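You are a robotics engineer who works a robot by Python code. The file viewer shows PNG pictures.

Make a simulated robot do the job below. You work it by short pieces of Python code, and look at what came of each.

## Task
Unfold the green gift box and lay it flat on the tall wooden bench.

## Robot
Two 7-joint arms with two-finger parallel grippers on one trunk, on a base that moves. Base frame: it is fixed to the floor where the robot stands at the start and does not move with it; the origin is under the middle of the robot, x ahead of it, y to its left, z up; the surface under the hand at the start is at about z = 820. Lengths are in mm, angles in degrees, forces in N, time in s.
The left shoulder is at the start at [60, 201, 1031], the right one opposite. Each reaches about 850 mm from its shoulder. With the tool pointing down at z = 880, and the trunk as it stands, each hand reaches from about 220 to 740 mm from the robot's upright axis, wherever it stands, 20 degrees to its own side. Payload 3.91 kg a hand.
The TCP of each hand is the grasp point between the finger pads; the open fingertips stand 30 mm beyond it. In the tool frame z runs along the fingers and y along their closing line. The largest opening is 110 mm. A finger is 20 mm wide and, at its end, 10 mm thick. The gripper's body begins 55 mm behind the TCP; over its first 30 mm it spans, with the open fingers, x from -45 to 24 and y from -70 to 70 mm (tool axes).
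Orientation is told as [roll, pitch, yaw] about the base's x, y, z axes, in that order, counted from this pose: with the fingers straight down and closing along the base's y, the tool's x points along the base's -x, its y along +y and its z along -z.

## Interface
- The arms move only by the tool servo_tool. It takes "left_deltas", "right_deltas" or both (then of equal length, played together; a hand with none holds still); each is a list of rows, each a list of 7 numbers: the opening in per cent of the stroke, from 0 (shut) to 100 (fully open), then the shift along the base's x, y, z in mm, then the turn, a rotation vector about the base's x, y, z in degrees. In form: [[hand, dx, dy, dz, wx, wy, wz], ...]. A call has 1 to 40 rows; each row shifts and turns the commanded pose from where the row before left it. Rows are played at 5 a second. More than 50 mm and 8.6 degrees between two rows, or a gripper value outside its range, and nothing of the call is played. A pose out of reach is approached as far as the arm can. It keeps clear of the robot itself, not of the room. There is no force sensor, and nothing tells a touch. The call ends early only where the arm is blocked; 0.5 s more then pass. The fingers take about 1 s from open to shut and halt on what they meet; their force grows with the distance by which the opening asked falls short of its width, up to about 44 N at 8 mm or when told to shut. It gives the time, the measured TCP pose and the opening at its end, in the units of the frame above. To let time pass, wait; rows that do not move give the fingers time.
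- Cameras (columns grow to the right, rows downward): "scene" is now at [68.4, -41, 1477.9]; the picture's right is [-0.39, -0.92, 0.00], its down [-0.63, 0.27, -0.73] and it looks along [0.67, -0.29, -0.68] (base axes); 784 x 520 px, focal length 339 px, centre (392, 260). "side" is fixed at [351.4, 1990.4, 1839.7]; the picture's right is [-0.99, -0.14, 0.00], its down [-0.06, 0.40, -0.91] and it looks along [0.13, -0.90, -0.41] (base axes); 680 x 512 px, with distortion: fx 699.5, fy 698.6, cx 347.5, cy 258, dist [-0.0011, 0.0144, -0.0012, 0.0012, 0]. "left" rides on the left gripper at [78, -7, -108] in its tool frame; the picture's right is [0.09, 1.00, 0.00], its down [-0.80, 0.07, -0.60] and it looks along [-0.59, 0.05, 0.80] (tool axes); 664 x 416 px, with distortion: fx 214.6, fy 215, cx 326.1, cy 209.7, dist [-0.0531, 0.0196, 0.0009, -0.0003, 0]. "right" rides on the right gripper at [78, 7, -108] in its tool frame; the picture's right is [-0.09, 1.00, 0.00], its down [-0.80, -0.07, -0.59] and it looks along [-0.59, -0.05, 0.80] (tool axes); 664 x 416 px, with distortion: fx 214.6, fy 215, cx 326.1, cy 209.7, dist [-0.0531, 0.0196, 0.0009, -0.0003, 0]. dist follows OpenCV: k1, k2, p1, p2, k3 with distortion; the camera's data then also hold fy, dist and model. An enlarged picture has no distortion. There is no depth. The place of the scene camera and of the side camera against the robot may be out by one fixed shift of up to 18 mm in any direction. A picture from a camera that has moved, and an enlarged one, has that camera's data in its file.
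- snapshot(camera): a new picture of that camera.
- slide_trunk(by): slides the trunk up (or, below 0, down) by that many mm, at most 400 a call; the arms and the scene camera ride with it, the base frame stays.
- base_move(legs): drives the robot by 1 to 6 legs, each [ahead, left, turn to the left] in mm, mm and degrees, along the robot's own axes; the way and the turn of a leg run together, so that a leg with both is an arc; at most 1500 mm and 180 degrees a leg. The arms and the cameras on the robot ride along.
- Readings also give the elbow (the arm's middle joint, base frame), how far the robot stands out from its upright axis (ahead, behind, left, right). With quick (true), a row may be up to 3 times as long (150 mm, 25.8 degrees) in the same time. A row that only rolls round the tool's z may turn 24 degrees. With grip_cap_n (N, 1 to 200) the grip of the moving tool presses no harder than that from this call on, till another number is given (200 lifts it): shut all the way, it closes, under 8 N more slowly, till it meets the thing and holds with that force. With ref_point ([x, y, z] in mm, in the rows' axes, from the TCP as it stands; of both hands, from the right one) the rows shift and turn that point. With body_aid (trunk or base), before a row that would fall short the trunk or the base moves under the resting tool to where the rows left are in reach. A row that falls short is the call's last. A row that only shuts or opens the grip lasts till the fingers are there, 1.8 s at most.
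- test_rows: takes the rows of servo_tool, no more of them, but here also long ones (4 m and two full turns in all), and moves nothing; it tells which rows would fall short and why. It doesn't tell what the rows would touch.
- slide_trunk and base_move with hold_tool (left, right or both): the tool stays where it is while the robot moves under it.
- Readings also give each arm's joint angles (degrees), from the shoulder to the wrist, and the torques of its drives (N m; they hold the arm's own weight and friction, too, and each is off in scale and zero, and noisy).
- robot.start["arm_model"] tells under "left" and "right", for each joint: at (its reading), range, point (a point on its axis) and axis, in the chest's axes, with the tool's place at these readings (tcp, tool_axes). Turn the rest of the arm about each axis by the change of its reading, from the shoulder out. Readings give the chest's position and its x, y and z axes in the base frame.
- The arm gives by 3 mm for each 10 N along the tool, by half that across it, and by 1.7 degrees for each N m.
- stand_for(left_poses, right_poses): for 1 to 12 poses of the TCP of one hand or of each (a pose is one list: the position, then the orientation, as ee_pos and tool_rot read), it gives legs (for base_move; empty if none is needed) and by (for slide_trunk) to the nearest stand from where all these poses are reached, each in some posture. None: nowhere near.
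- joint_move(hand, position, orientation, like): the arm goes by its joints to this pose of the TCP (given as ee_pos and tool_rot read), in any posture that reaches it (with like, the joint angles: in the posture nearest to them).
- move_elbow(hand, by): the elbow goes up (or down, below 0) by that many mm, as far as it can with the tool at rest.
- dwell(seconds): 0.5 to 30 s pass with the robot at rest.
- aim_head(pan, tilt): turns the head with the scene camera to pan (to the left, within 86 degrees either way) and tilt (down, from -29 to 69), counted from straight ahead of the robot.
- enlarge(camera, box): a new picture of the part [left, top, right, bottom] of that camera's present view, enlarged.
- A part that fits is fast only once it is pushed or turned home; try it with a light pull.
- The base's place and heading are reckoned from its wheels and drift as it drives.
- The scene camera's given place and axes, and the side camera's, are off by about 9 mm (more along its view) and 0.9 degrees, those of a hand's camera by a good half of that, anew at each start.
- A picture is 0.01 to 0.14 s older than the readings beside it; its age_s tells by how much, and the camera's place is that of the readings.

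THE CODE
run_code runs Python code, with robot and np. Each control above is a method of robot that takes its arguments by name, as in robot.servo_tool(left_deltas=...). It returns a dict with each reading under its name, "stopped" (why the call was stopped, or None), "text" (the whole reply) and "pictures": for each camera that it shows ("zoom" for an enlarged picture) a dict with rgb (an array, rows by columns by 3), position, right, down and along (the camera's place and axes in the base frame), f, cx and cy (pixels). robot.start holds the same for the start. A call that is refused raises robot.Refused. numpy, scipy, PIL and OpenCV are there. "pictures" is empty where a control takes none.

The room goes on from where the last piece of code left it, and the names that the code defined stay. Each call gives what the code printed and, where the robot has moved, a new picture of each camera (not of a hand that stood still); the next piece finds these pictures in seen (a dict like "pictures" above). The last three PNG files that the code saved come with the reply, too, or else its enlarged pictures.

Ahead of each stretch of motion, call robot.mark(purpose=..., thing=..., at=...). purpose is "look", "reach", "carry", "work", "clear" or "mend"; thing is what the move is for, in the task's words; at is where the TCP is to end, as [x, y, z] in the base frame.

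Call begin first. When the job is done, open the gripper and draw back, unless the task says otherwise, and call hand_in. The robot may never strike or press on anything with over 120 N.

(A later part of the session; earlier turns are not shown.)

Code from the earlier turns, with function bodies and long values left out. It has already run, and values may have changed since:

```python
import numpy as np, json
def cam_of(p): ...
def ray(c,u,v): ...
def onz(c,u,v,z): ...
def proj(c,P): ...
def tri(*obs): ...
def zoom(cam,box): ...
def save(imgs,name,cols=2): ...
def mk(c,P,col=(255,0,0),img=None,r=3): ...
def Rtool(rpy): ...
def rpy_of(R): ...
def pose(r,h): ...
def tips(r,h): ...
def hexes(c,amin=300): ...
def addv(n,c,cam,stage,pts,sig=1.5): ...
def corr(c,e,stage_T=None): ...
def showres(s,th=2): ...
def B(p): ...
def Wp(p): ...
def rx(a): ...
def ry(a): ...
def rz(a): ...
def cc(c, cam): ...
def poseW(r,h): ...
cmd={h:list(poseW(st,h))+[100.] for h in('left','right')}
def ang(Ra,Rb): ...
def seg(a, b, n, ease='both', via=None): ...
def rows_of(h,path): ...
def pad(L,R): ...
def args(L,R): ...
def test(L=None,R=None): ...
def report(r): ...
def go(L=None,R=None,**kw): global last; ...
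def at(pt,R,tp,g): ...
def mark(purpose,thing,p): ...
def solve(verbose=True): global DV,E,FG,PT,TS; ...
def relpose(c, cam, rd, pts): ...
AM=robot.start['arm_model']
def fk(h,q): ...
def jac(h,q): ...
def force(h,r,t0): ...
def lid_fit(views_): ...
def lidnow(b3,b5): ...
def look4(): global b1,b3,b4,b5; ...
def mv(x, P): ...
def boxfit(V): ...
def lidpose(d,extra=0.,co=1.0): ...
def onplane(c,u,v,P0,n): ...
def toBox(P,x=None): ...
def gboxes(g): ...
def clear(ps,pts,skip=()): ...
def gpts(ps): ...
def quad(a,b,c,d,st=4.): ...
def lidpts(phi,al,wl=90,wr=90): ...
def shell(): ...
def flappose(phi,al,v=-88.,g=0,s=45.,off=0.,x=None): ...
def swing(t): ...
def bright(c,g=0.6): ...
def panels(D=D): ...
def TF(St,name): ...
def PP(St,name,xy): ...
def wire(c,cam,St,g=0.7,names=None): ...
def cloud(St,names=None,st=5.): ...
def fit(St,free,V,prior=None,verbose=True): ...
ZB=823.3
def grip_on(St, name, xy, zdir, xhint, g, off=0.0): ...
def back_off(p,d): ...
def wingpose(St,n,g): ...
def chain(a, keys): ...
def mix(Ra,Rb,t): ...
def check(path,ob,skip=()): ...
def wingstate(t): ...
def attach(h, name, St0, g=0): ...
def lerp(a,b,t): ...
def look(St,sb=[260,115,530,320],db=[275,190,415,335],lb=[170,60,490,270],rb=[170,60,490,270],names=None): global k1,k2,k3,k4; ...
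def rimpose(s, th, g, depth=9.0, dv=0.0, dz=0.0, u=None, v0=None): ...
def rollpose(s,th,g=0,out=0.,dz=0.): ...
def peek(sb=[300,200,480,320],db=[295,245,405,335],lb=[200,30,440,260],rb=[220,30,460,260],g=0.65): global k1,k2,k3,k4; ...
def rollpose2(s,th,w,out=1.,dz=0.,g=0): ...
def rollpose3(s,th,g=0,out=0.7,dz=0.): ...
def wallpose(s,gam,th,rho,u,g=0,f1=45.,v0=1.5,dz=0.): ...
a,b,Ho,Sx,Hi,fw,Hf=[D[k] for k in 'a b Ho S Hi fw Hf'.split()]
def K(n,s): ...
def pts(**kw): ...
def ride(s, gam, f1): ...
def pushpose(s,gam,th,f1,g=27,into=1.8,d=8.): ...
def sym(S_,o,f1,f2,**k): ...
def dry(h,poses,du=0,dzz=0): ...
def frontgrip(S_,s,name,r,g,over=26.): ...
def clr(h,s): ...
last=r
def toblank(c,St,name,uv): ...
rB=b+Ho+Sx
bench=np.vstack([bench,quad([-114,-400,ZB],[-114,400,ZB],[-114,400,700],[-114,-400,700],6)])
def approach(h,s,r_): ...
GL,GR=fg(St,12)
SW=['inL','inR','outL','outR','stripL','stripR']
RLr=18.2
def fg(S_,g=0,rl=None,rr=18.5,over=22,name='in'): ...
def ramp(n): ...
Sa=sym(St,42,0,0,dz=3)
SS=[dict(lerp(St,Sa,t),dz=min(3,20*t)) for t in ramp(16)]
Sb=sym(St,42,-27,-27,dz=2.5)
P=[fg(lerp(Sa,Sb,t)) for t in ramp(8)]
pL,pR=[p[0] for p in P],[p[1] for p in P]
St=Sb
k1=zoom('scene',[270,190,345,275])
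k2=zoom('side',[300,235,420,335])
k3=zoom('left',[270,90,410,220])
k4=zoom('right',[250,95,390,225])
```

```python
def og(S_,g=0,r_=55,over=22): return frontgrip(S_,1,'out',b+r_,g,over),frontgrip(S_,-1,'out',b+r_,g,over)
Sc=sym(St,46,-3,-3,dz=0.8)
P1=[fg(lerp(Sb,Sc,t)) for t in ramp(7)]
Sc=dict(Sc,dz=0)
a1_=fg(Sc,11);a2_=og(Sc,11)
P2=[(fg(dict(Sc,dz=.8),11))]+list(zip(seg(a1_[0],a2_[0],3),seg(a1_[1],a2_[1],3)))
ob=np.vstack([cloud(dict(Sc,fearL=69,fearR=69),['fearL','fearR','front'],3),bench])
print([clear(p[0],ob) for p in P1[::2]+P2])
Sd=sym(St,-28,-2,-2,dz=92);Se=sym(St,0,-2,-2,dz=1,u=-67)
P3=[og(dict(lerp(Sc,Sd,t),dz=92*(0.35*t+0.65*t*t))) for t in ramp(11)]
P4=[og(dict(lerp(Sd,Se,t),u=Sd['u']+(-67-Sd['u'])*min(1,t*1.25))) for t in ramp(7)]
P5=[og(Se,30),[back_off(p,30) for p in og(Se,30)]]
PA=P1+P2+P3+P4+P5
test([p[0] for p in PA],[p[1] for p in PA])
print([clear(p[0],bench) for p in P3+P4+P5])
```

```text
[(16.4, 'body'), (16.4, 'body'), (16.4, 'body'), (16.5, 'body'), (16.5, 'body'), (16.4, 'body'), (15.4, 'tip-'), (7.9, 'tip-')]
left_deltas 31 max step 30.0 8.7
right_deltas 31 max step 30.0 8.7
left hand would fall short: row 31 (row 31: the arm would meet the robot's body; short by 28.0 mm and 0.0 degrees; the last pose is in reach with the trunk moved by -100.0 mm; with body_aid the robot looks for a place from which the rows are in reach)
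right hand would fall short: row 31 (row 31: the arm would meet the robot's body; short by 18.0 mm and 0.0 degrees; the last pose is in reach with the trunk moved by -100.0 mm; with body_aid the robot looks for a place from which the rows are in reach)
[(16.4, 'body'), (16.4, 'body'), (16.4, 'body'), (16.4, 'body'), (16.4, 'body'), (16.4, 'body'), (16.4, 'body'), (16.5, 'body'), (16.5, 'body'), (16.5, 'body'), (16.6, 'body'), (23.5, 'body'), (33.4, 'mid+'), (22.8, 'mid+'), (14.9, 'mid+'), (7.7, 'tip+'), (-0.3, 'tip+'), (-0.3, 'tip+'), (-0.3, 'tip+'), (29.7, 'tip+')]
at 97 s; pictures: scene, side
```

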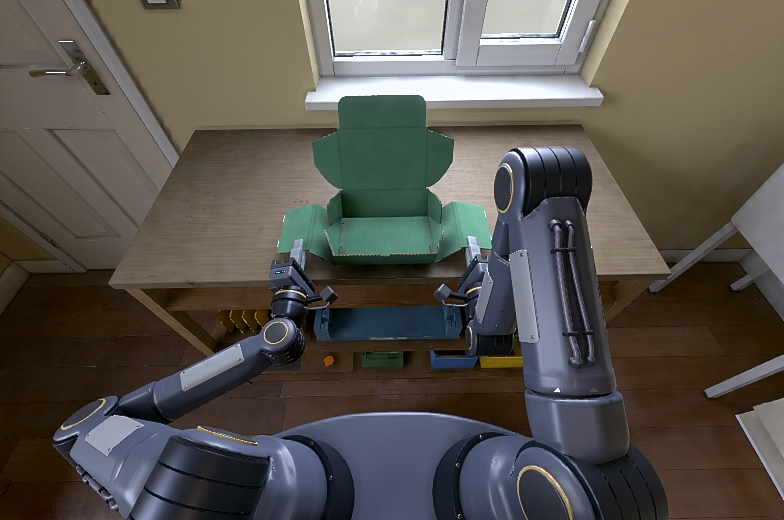

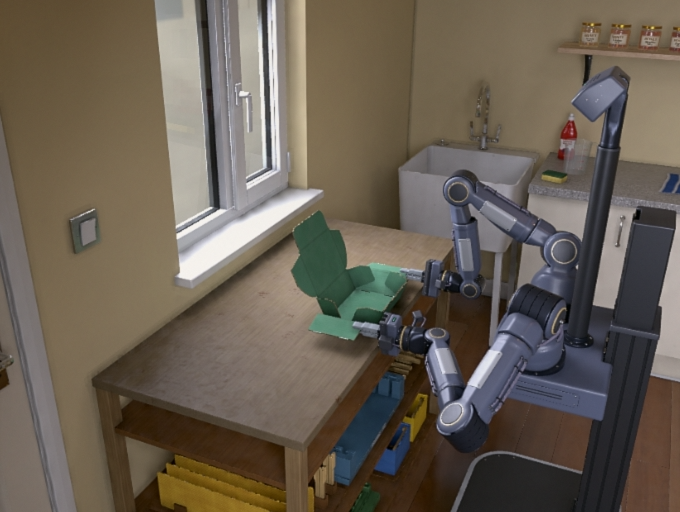

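```python
def og(S_,g=0,r_=55,over=18.5): return frontgrip(S_,1,'out',b+r_,g,over),frontgrip(S_,-1,'out',b+r_,g,over)
a2_=og(Sc,11)
P2=[(fg(dict(Sc,dz=.8),11))]+list(zip(seg(a1_[0],a2_[0],3),seg(a1_[1],a2_[1],3)))
Se=sym(St,0,-2,-2,dz=0.5,u=-68)
P3=[og(dict(lerp(Sc,Sd,t),dz=92*(0.35*t+0.65*t*t))) for t in ramp(12)]
P4=[og(dict(lerp(Sd,Se,t),u=Sd['u']+(-68-Sd['u'])*min(1,t*1.25))) for t in ramp(7)]
def out_(p,d,pit,up): return [p[0]+[-d,0,up],ry(pit)@p[1],40]
P5=[og(Se,40)]+[[out_(p,*k) for p in og(Se,30)] for k in[(10,8,4),(22,16,10),(30,24,25),(32,32,50)]]
PA=P1+P2+P3+P4+P5
test([p[0] for p in PA],[p[1] for p in PA])
ob=np.vstack([bench,cloud(Se)])
print([clear(p[0],ob) for p in P5])
```

```text
left_deltas 35 max step 25.1 8.7
right_deltas 35 max step 25.1 8.7
left hand would fall short: row 32, 33, 34, 35 (row 32: the arm would meet the robot's body; short by 8.0 mm and 7.0 degrees; another posture of the arm reaches the last pose; with body_aid the robot looks for a place from which the rows are in reach)
right hand would fall short: row 33, 34 (row 33: the arm would meet the robot's body; short by 15.0 mm and 9.0 degrees; another posture of the arm reaches the last pose; with body_aid the robot looks for a place from which the rows are in reach)
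[(4.2, 'tip+'), (17.6, 'tip+'), (19.9, 'tip+'), (18.8, 'tip+'), (28.9, 'tip+')]
at 97 s; pictures: scene, side
```

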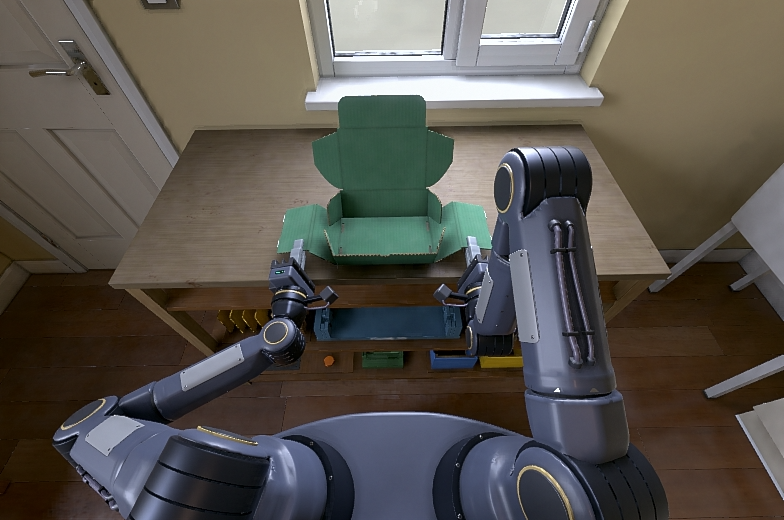

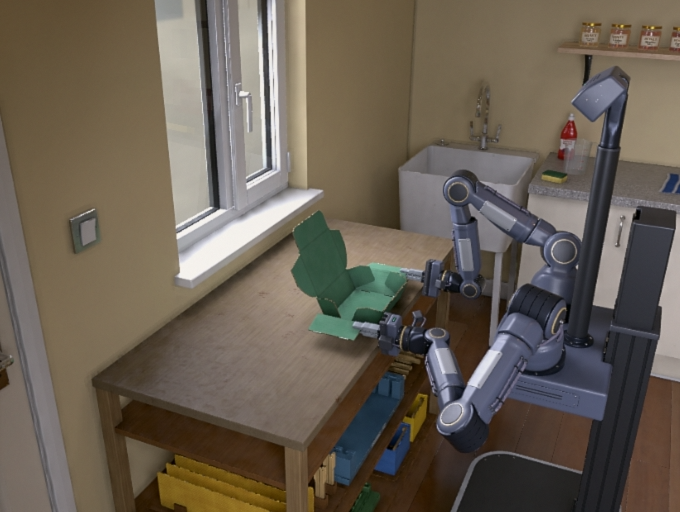

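```python
PA=P1+P2
pL,pR=[p[0] for p in PA],[p[1] for p in PA]
mark('work','green gift box: inner side walls',P1[-1][1][0])
r=go(pL[:len(P1)+1],pR[:len(P1)+1])
mark('reach','green gift box: outer side walls',pR[-1][0])
r=go(pL[len(P1)+1:],pR[len(P1)+1:])
St=Sc
look(St,sb=[260,150,510,300],db=[285,215,440,345],lb=[200,40,460,260],rb=[200,40,460,260],names=SW+['base'])
```

```text
Traceback (most recent call last):
  File "code72", line 5, in <module>
    r=go(pL[:len(P1)+1],pR[:len(P1)+1])
  File "code12", line 59, in go
    r=robot.servo_tool(**args(L,R),**kw)
Refused: row 2 steps farther than a row can; nothing moved
at 97 s; pictures: scene, side
```

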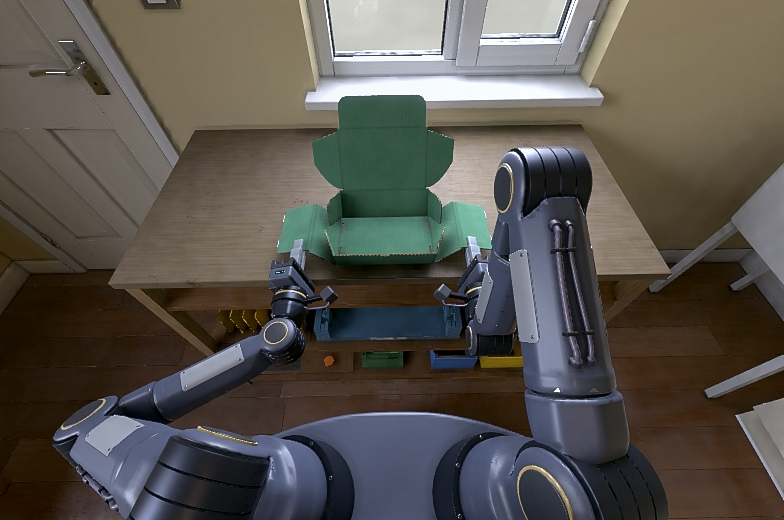

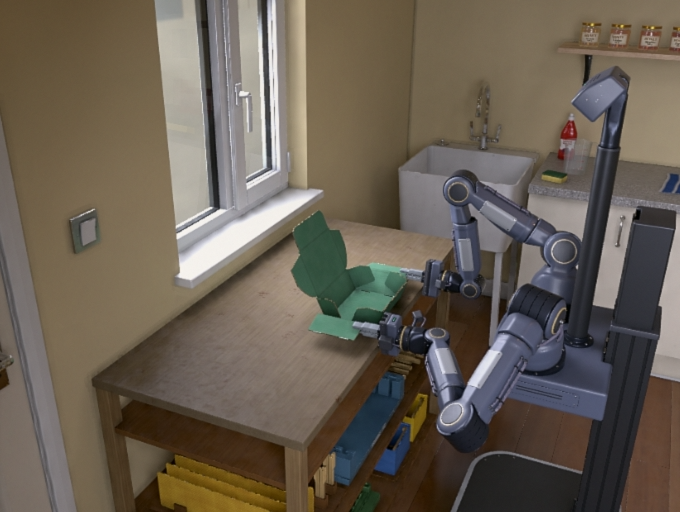

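```python
P1=[fg(lerp(Sb,dict(Sc,dz=.8),t)) for t in ramp(8)]
PA=P1+P2
pL,pR=[p[0] for p in PA],[p[1] for p in PA]
mark('work','green gift box: inner side walls',P1[-1][1][0])
r=go(pL[:len(P1)+1],pR[:len(P1)+1])
mark('reach','green gift box: outer side walls',pR[-1][0])
r=go(pL[len(P1)+1:],pR[len(P1)+1:])
St=Sc
look(St,sb=[260,150,510,300],db=[285,215,440,345],lb=[200,40,460,260],rb=[200,40,460,260],names=SW+['base'])
```

```text
t 100.4 stopped None
left W [-74.  189.1 894.7] meas-cmd [ 1.5 -0.3  1.2] rot [0.  0.  0.2] grip 11.9 
   q [60.9, 84.7, 53.6, 130.3, -29.9, -76.5, -28.4] tau [-3.23, -12.3, 5.46, 3.29, -1.02, -0.37, -0.06] elbow [-354.7  489.1  955.6]
right W [ -78.9 -172.9  893.3] meas-cmd [-2.3  0.4 -0.4] rot [ 0.3  0.1 -0.2] grip 12.1 
   q [-30.3, 69.2, -34.5, 130.0, 14.0, -96.2, 64.9] tau [-4.08, -11.7, -1.58, 0.38, 0.36, -1.17, 0.01] elbow [-250.8  -94.3 1194.1]
["left joints allow a turn about the tool's z of: [250.0, -230.0]", "right joints allow a turn about the tool's z of: [230.0, -290.0]"]
t 101.6 stopped None
left W [-79.5 157.9 865.1] meas-cmd [-0.4 -1.2  0.5] rot [ 0.1 -0.2  0.1] grip 11.9 
   q [55.2, 90.1, 47.8, 127.4, -34.1, -82.8, -33.6] tau [-3.16, -11.89, 5.58, 3.5, -1.06, -0.2, -0.04] elbow [-325.9  461.4  932.4]
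right W [ -81.6 -144.4  866. ] meas-cmd [-1.6 -1.6  1.4] rot [ 0.3 -0.3 -0.2] grip 12.1 
   q [-33.0, 76.5, -30.7, 126.6, 21.8, -97.7, 59.5] tau [-4.02, -13.11, -2.11, 0.91, 0.24, -1.05, 0.02] elbow [-247.   -61.8 1165.6]
["left joints allow a turn about the tool's z of: [230.0, -230.0]", "right joints allow a turn about the tool's z of: [230.0, -150.0]"]
at 102 s; pictures: scene, right, left, side, f.png
```

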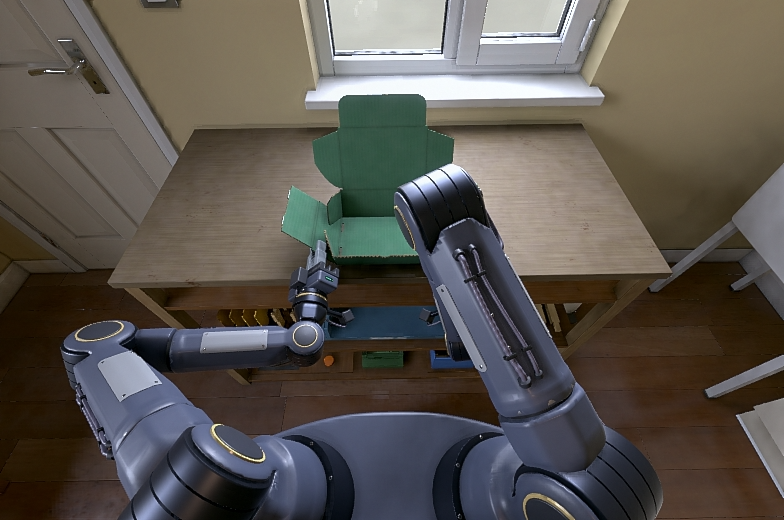

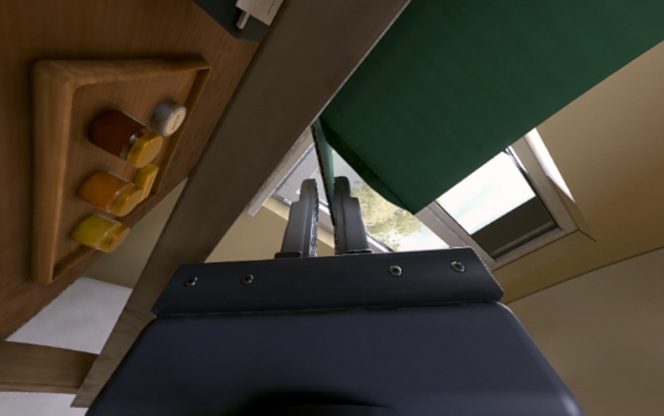

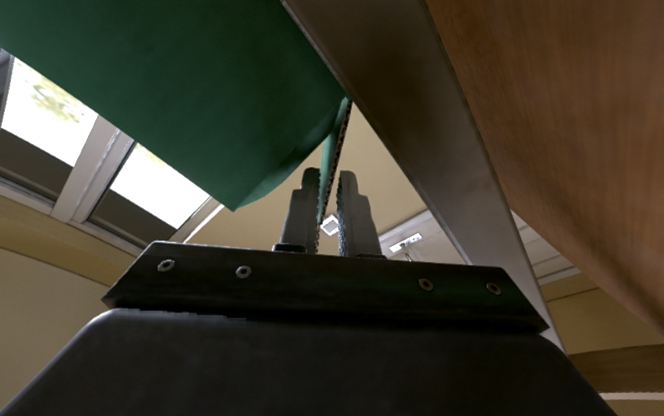

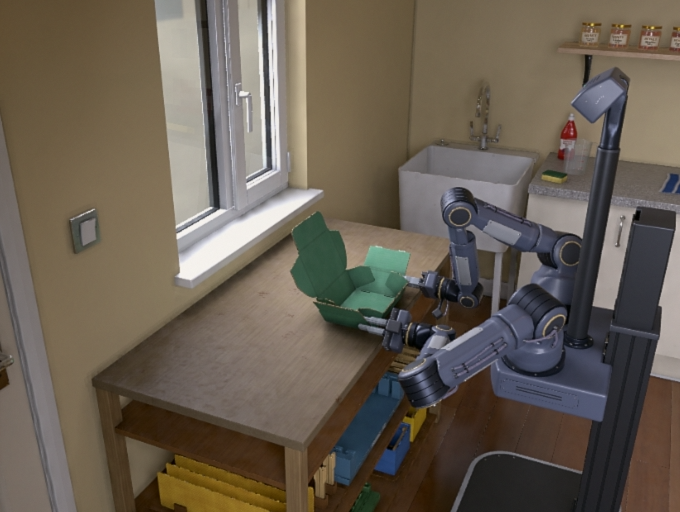

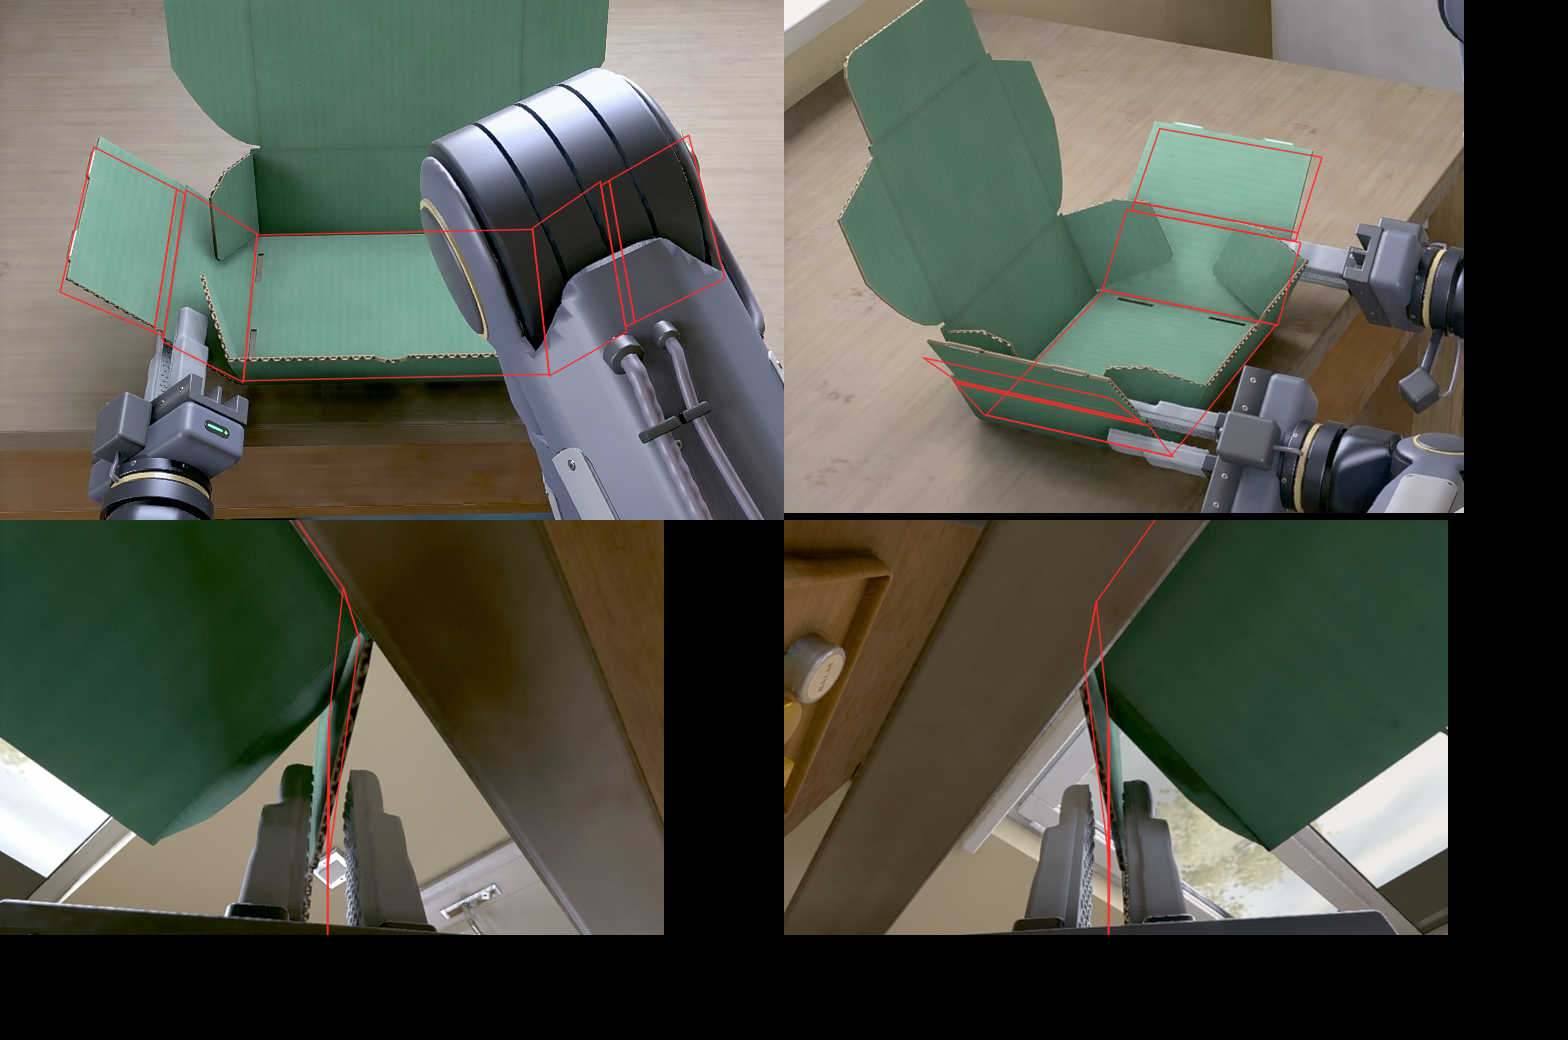

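```python
Se=sym(St,-1,-2,-2,dz=26)
P3=[og(Sc,0)]+[og(dict(lerp(Sc,Sd,t),dz=92*(0.35*t+0.65*t*t))) for t in ramp(12)]+[og(Sd)]*2
P4=[og(lerp(Sd,Se,t)) for t in ramp(5)]
PA=P3+P4
pL,pR=[p[0] for p in PA],[p[1] for p in PA]
print(min(clear(p,bench) for p in pL+pR))
mark('work','green gift box: outer side walls',pR[-1][0])
r=go(pL,pR,grip_cap_n=32)
St=Se
look(St,sb=[240,80,530,300],db=[270,195,450,345],lb=[170,10,490,260],rb=[170,10,490,260])
```

```text
(11.6, 'mid+')
t 106.8 stopped None
left W [-78.  177.3 851.9] meas-cmd [1.  1.4 1.9] rot [-0.2  0.3  0.6] grip 2.0 
   q [64.6, 96.4, 51.4, 126.2, -38.7, -73.8, 7.9] tau [-6.21, -9.49, 4.82, 5.98, -1.28, 0.82, -0.06] elbow [-372.4  472.8  888. ]
right W [ -80.9 -162.2  849.2] meas-cmd [-0.9 -2.6 -0.8] rot [ 0.4  0.3 -0.4] grip 1.8 
   q [-16.4, 72.4, -20.0, 125.5, 9.8, -103.1, 93.1] tau [-7.01, -12.52, 1.47, 0.15, -1.2, -1.3, 0.02] elbow [-214.4 -151.  1154.3]
["left joints allow a turn about the tool's z of: [330.0, -180.0]", "right joints allow a turn about the tool's z of: [180.0, -320.0]"]
at 107 s; pictures: scene, right, left, side, f.png
```

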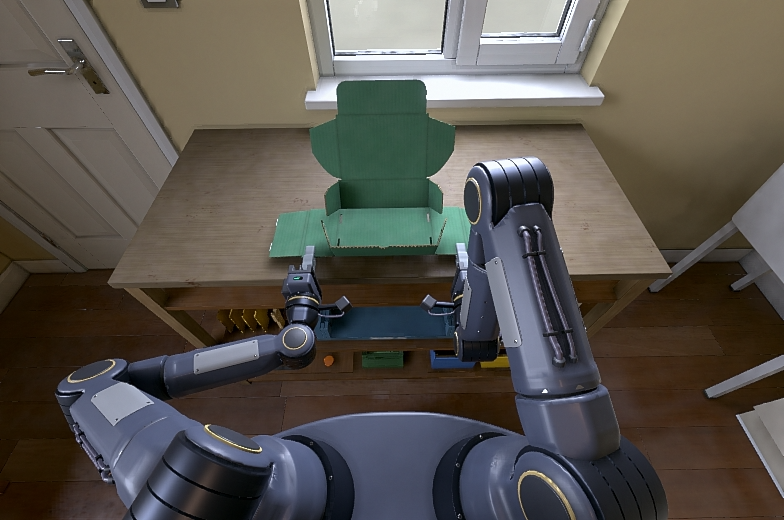

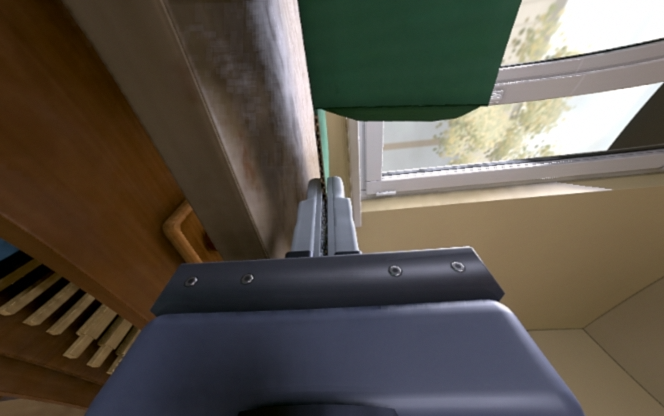

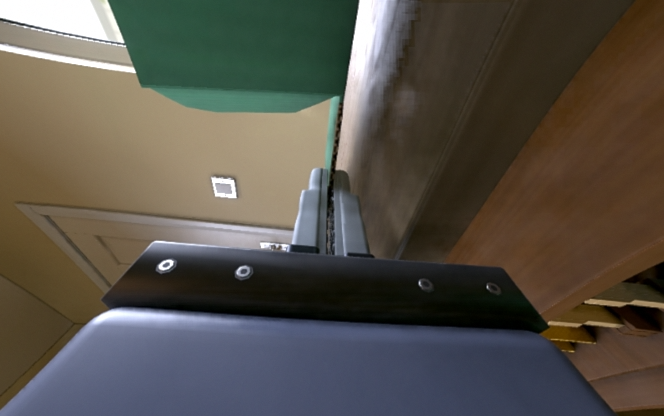

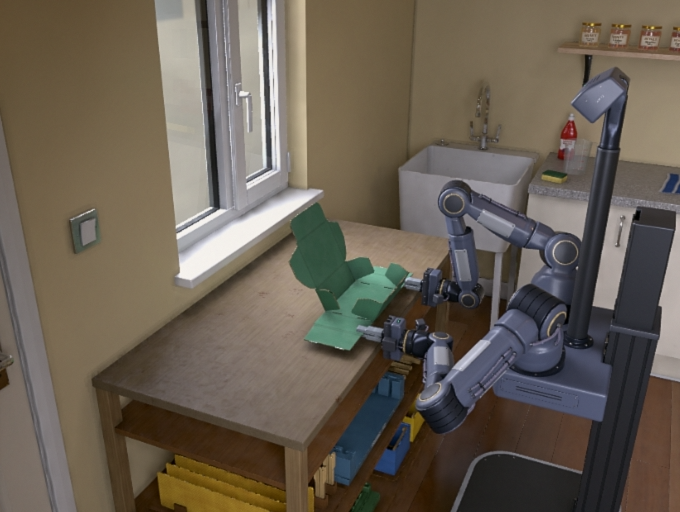

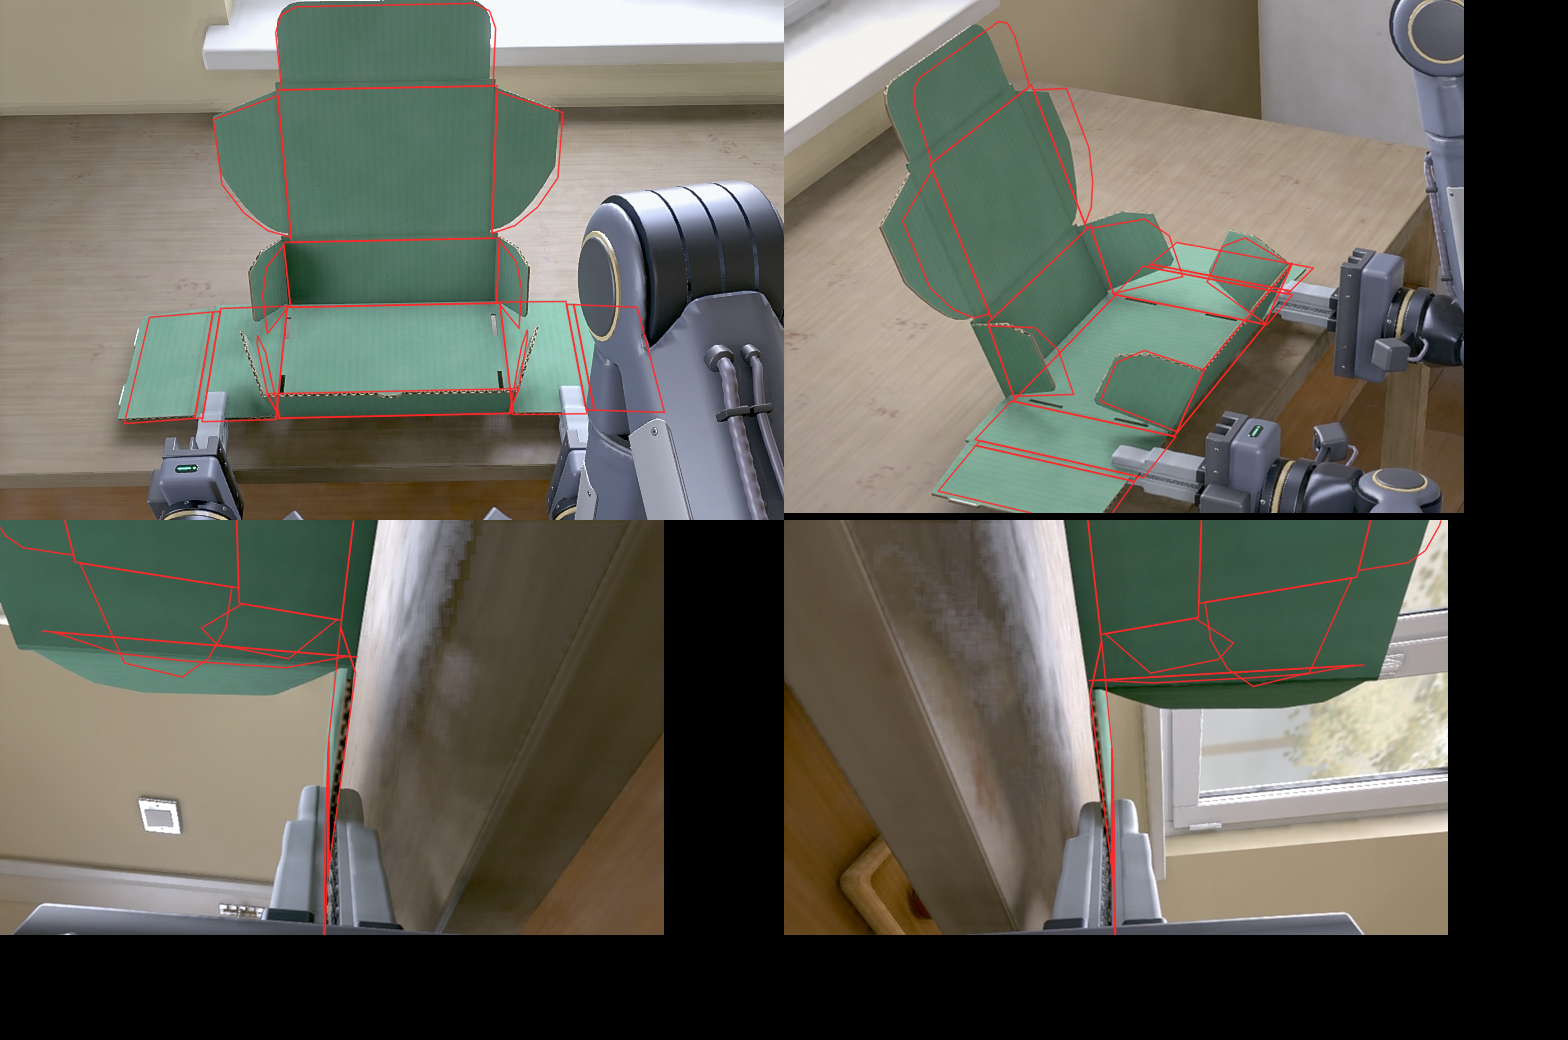

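```python
import inspect
St.update(fearL=69,fearR=69,bearL=69,bearR=69,back=66,front=69.5)
look(St,sb=[240,80,530,300],db=[270,195,450,345],lb=[100,0,560,330],rb=[100,0,560,330])
s1=robot.snapshot(camera='scene')['pictures']['scene'];s2=robot.snapshot(camera='side')['pictures']['side']
save([s1,s2],'g.png')
for h in cmd: print(h,np.round(cmd[h][0],1),np.round(cmd[h][1],2).tolist(),cmd[h][2])
```

```text
left [-79.  175.9 850. ] [[-0.0, -0.0, 1.0], [-1.0, -0.02, -0.0], [0.02, -1.0, 0.0]] 0
right [ -80.  -159.5  850. ] [[0.0, -0.0, 1.0], [1.0, -0.02, -0.0], [0.02, 1.0, 0.0]] 0
at 107 s; pictures: f.png, g.png
```

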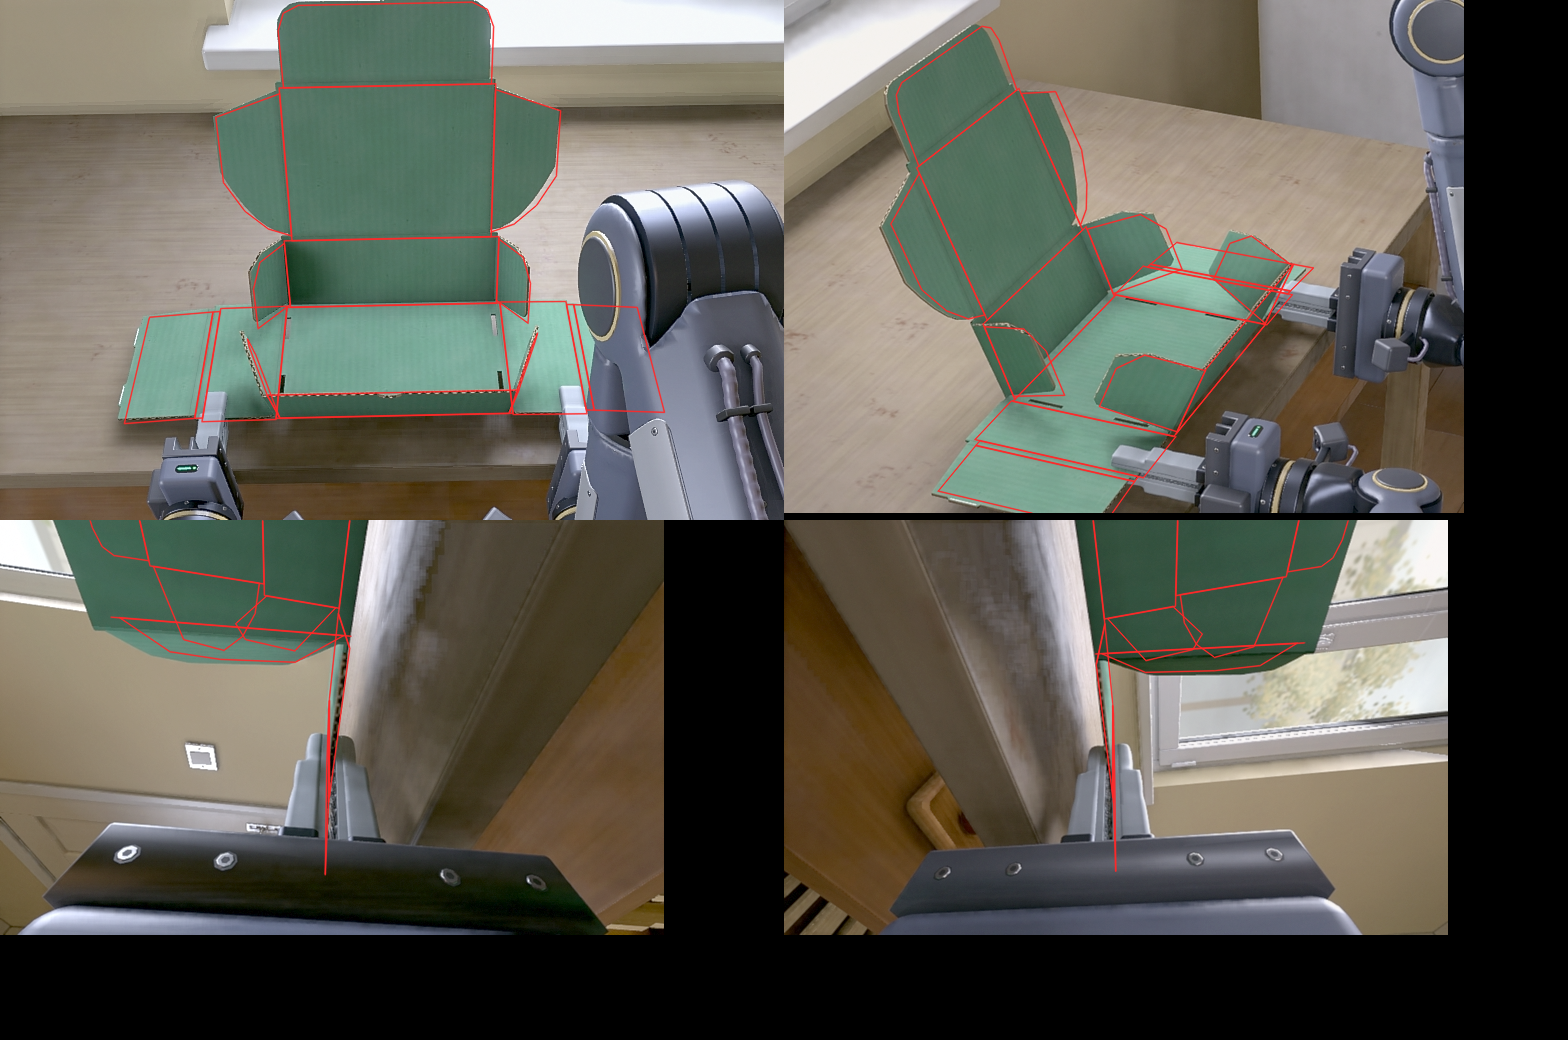

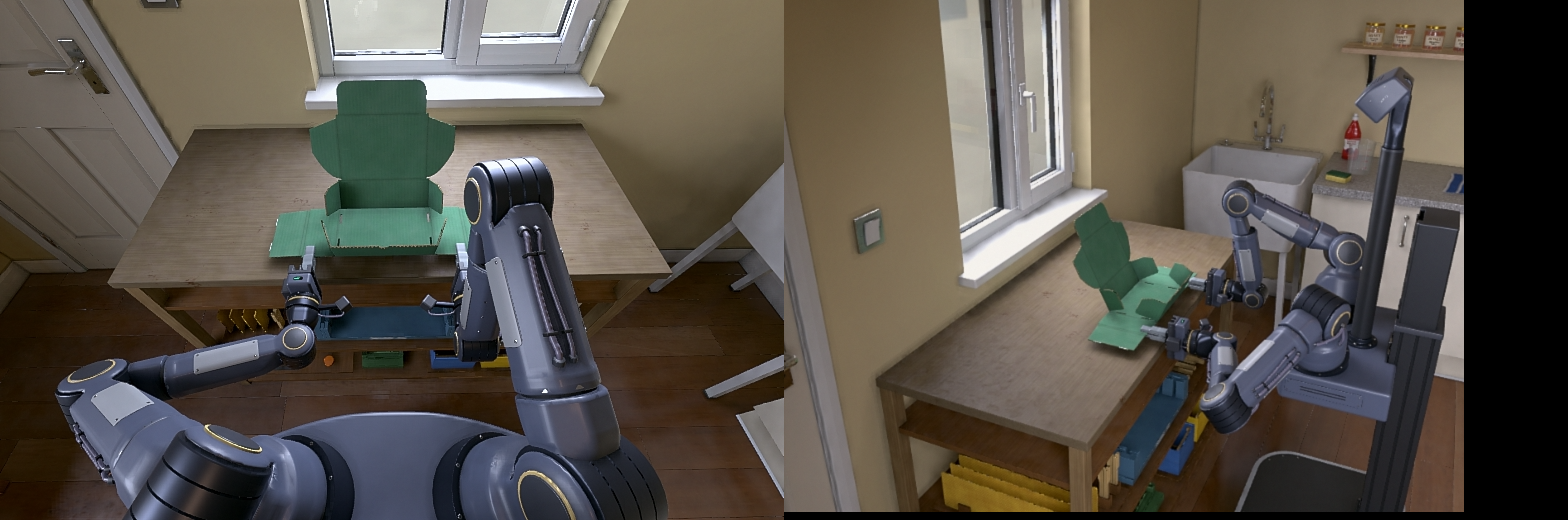

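```python
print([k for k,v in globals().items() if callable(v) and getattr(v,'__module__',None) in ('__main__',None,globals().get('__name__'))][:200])
for h in('left','right'):
    print(h,[j['range'] for j in robot.start['arm_model'][h]['joints']] if 'joints' in robot.start['arm_model'][h] else robot.start['arm_model'][h].keys())
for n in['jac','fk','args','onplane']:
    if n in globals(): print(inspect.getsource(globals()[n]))
print(last['text'])
ke=zoom('scene',[250,230,470,320]);save([bright(ke,0.6)],'f.png',1)
```

```text
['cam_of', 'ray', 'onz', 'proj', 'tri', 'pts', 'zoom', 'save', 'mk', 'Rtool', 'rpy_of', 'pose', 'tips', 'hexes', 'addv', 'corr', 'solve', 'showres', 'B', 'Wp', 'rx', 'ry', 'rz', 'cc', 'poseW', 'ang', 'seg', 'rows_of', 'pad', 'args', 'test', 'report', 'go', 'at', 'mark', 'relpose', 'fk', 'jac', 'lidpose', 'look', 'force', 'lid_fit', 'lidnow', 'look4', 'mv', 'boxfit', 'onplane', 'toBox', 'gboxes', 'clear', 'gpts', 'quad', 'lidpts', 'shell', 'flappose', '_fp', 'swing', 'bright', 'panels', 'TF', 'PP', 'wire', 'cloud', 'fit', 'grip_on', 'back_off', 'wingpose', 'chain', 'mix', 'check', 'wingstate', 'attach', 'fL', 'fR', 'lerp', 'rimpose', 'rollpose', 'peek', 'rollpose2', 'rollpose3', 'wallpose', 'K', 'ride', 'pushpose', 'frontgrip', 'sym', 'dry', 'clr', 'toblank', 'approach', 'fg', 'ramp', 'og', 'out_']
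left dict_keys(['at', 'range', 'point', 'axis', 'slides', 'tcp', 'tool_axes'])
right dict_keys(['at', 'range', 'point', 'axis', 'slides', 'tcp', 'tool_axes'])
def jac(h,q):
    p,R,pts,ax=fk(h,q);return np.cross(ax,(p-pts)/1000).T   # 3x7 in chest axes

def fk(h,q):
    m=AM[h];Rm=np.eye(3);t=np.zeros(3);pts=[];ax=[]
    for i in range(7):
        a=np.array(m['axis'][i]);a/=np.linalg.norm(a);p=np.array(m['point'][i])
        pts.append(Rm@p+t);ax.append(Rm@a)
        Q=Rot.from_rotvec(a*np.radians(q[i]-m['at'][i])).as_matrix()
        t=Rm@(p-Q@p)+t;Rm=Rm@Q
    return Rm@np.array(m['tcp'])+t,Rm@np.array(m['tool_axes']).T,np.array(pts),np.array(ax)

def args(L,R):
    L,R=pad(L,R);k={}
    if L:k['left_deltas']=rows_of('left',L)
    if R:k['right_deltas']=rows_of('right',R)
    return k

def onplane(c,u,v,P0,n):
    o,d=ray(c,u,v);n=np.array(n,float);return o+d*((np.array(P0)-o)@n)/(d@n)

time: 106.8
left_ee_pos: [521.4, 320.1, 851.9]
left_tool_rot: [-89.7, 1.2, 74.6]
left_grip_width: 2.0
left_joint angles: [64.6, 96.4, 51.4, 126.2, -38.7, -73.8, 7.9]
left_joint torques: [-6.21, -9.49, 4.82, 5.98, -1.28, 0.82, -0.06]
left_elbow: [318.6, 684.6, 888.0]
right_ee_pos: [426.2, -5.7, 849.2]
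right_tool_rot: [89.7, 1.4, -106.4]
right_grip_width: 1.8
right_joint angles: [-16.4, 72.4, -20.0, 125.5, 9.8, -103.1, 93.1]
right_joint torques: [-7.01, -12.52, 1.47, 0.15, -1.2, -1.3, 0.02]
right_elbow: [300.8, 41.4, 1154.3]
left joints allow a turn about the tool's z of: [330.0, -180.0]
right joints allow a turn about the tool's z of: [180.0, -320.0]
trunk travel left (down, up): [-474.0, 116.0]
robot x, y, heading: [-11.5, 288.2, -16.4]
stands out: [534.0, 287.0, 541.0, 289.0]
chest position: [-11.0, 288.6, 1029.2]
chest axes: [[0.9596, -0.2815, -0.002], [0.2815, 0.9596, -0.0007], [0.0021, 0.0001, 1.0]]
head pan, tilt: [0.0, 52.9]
at 107 s; pictures: f.png
```

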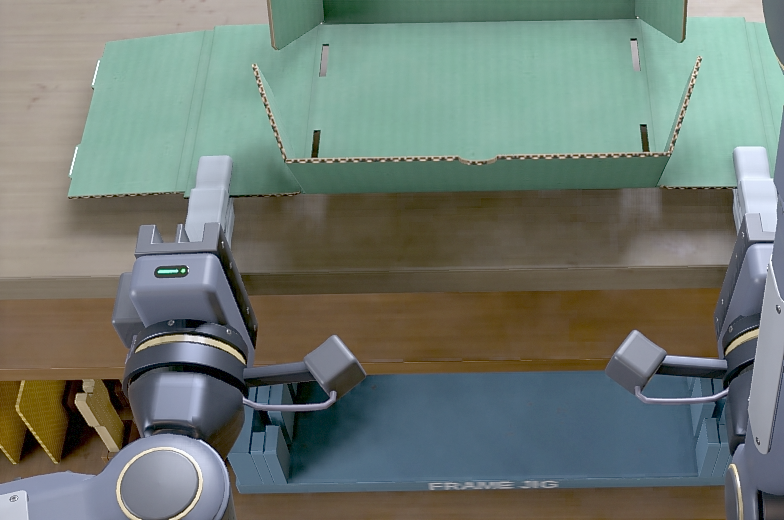

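```python
c=cc(ke,'scene')
g=ke['rgb'].astype(float).mean(2)
for col in(20,60,100,270,330,400,480,560,640,710):
    prof=g[258:292,col-6:col+7].mean(1);d=np.diff(prof);i=np.argmin(d)
    print(col,258+i+.5,round(d[i],1),onz(c,col,258+i+.5,ZB))
for h,uv in(('left',(216,156)),('right',(750,147))):
    p,R=poseW(last,h);print(h,'tip',p+28*R[:,2],'seen',onz(c,*uv,p[2]+11))
for h in AM: print(h,AM[h]['range'],AM[h]['at'],AM[h]['slides']); 
print(np.round(AM['left']['point']),np.round(AM['left']['axis'],2),AM['left']['tcp'])
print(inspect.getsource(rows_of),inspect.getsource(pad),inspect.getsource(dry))
kz=zoom('scene',[320,170,380,230]);kz2=zoom('scene',[400,170,460,230]);kz3=zoom('side',[310,250,400,330]);kz4=zoom('side',[330,235,420,305])
save([wire(kz,'scene',St),wire(kz2,'scene',St),wire(kz3,'side',St),wire(kz4,'side',St)],'f.png')
```

```text
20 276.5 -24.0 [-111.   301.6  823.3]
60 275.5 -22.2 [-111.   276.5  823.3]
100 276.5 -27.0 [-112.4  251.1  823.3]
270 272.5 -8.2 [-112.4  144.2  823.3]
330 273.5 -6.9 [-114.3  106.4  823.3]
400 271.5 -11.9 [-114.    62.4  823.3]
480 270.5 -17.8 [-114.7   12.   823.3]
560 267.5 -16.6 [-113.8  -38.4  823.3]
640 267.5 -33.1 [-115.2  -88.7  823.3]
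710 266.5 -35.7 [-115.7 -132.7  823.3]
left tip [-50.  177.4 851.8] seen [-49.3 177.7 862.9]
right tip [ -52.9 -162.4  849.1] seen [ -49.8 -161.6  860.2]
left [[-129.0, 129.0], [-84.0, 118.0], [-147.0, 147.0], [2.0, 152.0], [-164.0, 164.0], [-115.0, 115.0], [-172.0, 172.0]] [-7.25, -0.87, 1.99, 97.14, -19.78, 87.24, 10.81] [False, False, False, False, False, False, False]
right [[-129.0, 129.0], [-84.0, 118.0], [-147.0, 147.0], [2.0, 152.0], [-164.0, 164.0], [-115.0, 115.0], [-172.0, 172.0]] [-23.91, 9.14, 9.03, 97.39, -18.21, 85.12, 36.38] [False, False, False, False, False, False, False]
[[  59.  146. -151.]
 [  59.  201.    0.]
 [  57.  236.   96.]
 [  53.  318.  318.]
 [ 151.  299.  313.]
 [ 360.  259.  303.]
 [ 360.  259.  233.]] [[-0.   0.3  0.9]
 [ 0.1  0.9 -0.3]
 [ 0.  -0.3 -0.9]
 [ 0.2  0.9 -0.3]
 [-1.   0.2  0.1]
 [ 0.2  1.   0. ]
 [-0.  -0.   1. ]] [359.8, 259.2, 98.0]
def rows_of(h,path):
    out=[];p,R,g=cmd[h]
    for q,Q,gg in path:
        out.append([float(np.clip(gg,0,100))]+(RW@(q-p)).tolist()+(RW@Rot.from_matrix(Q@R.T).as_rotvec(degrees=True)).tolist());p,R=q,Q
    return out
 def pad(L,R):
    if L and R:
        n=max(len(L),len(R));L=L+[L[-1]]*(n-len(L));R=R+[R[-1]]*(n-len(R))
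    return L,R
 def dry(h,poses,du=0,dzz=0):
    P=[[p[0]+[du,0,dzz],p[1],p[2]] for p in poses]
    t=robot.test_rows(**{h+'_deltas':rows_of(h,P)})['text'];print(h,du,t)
at 107 s; pictures: f.png
```

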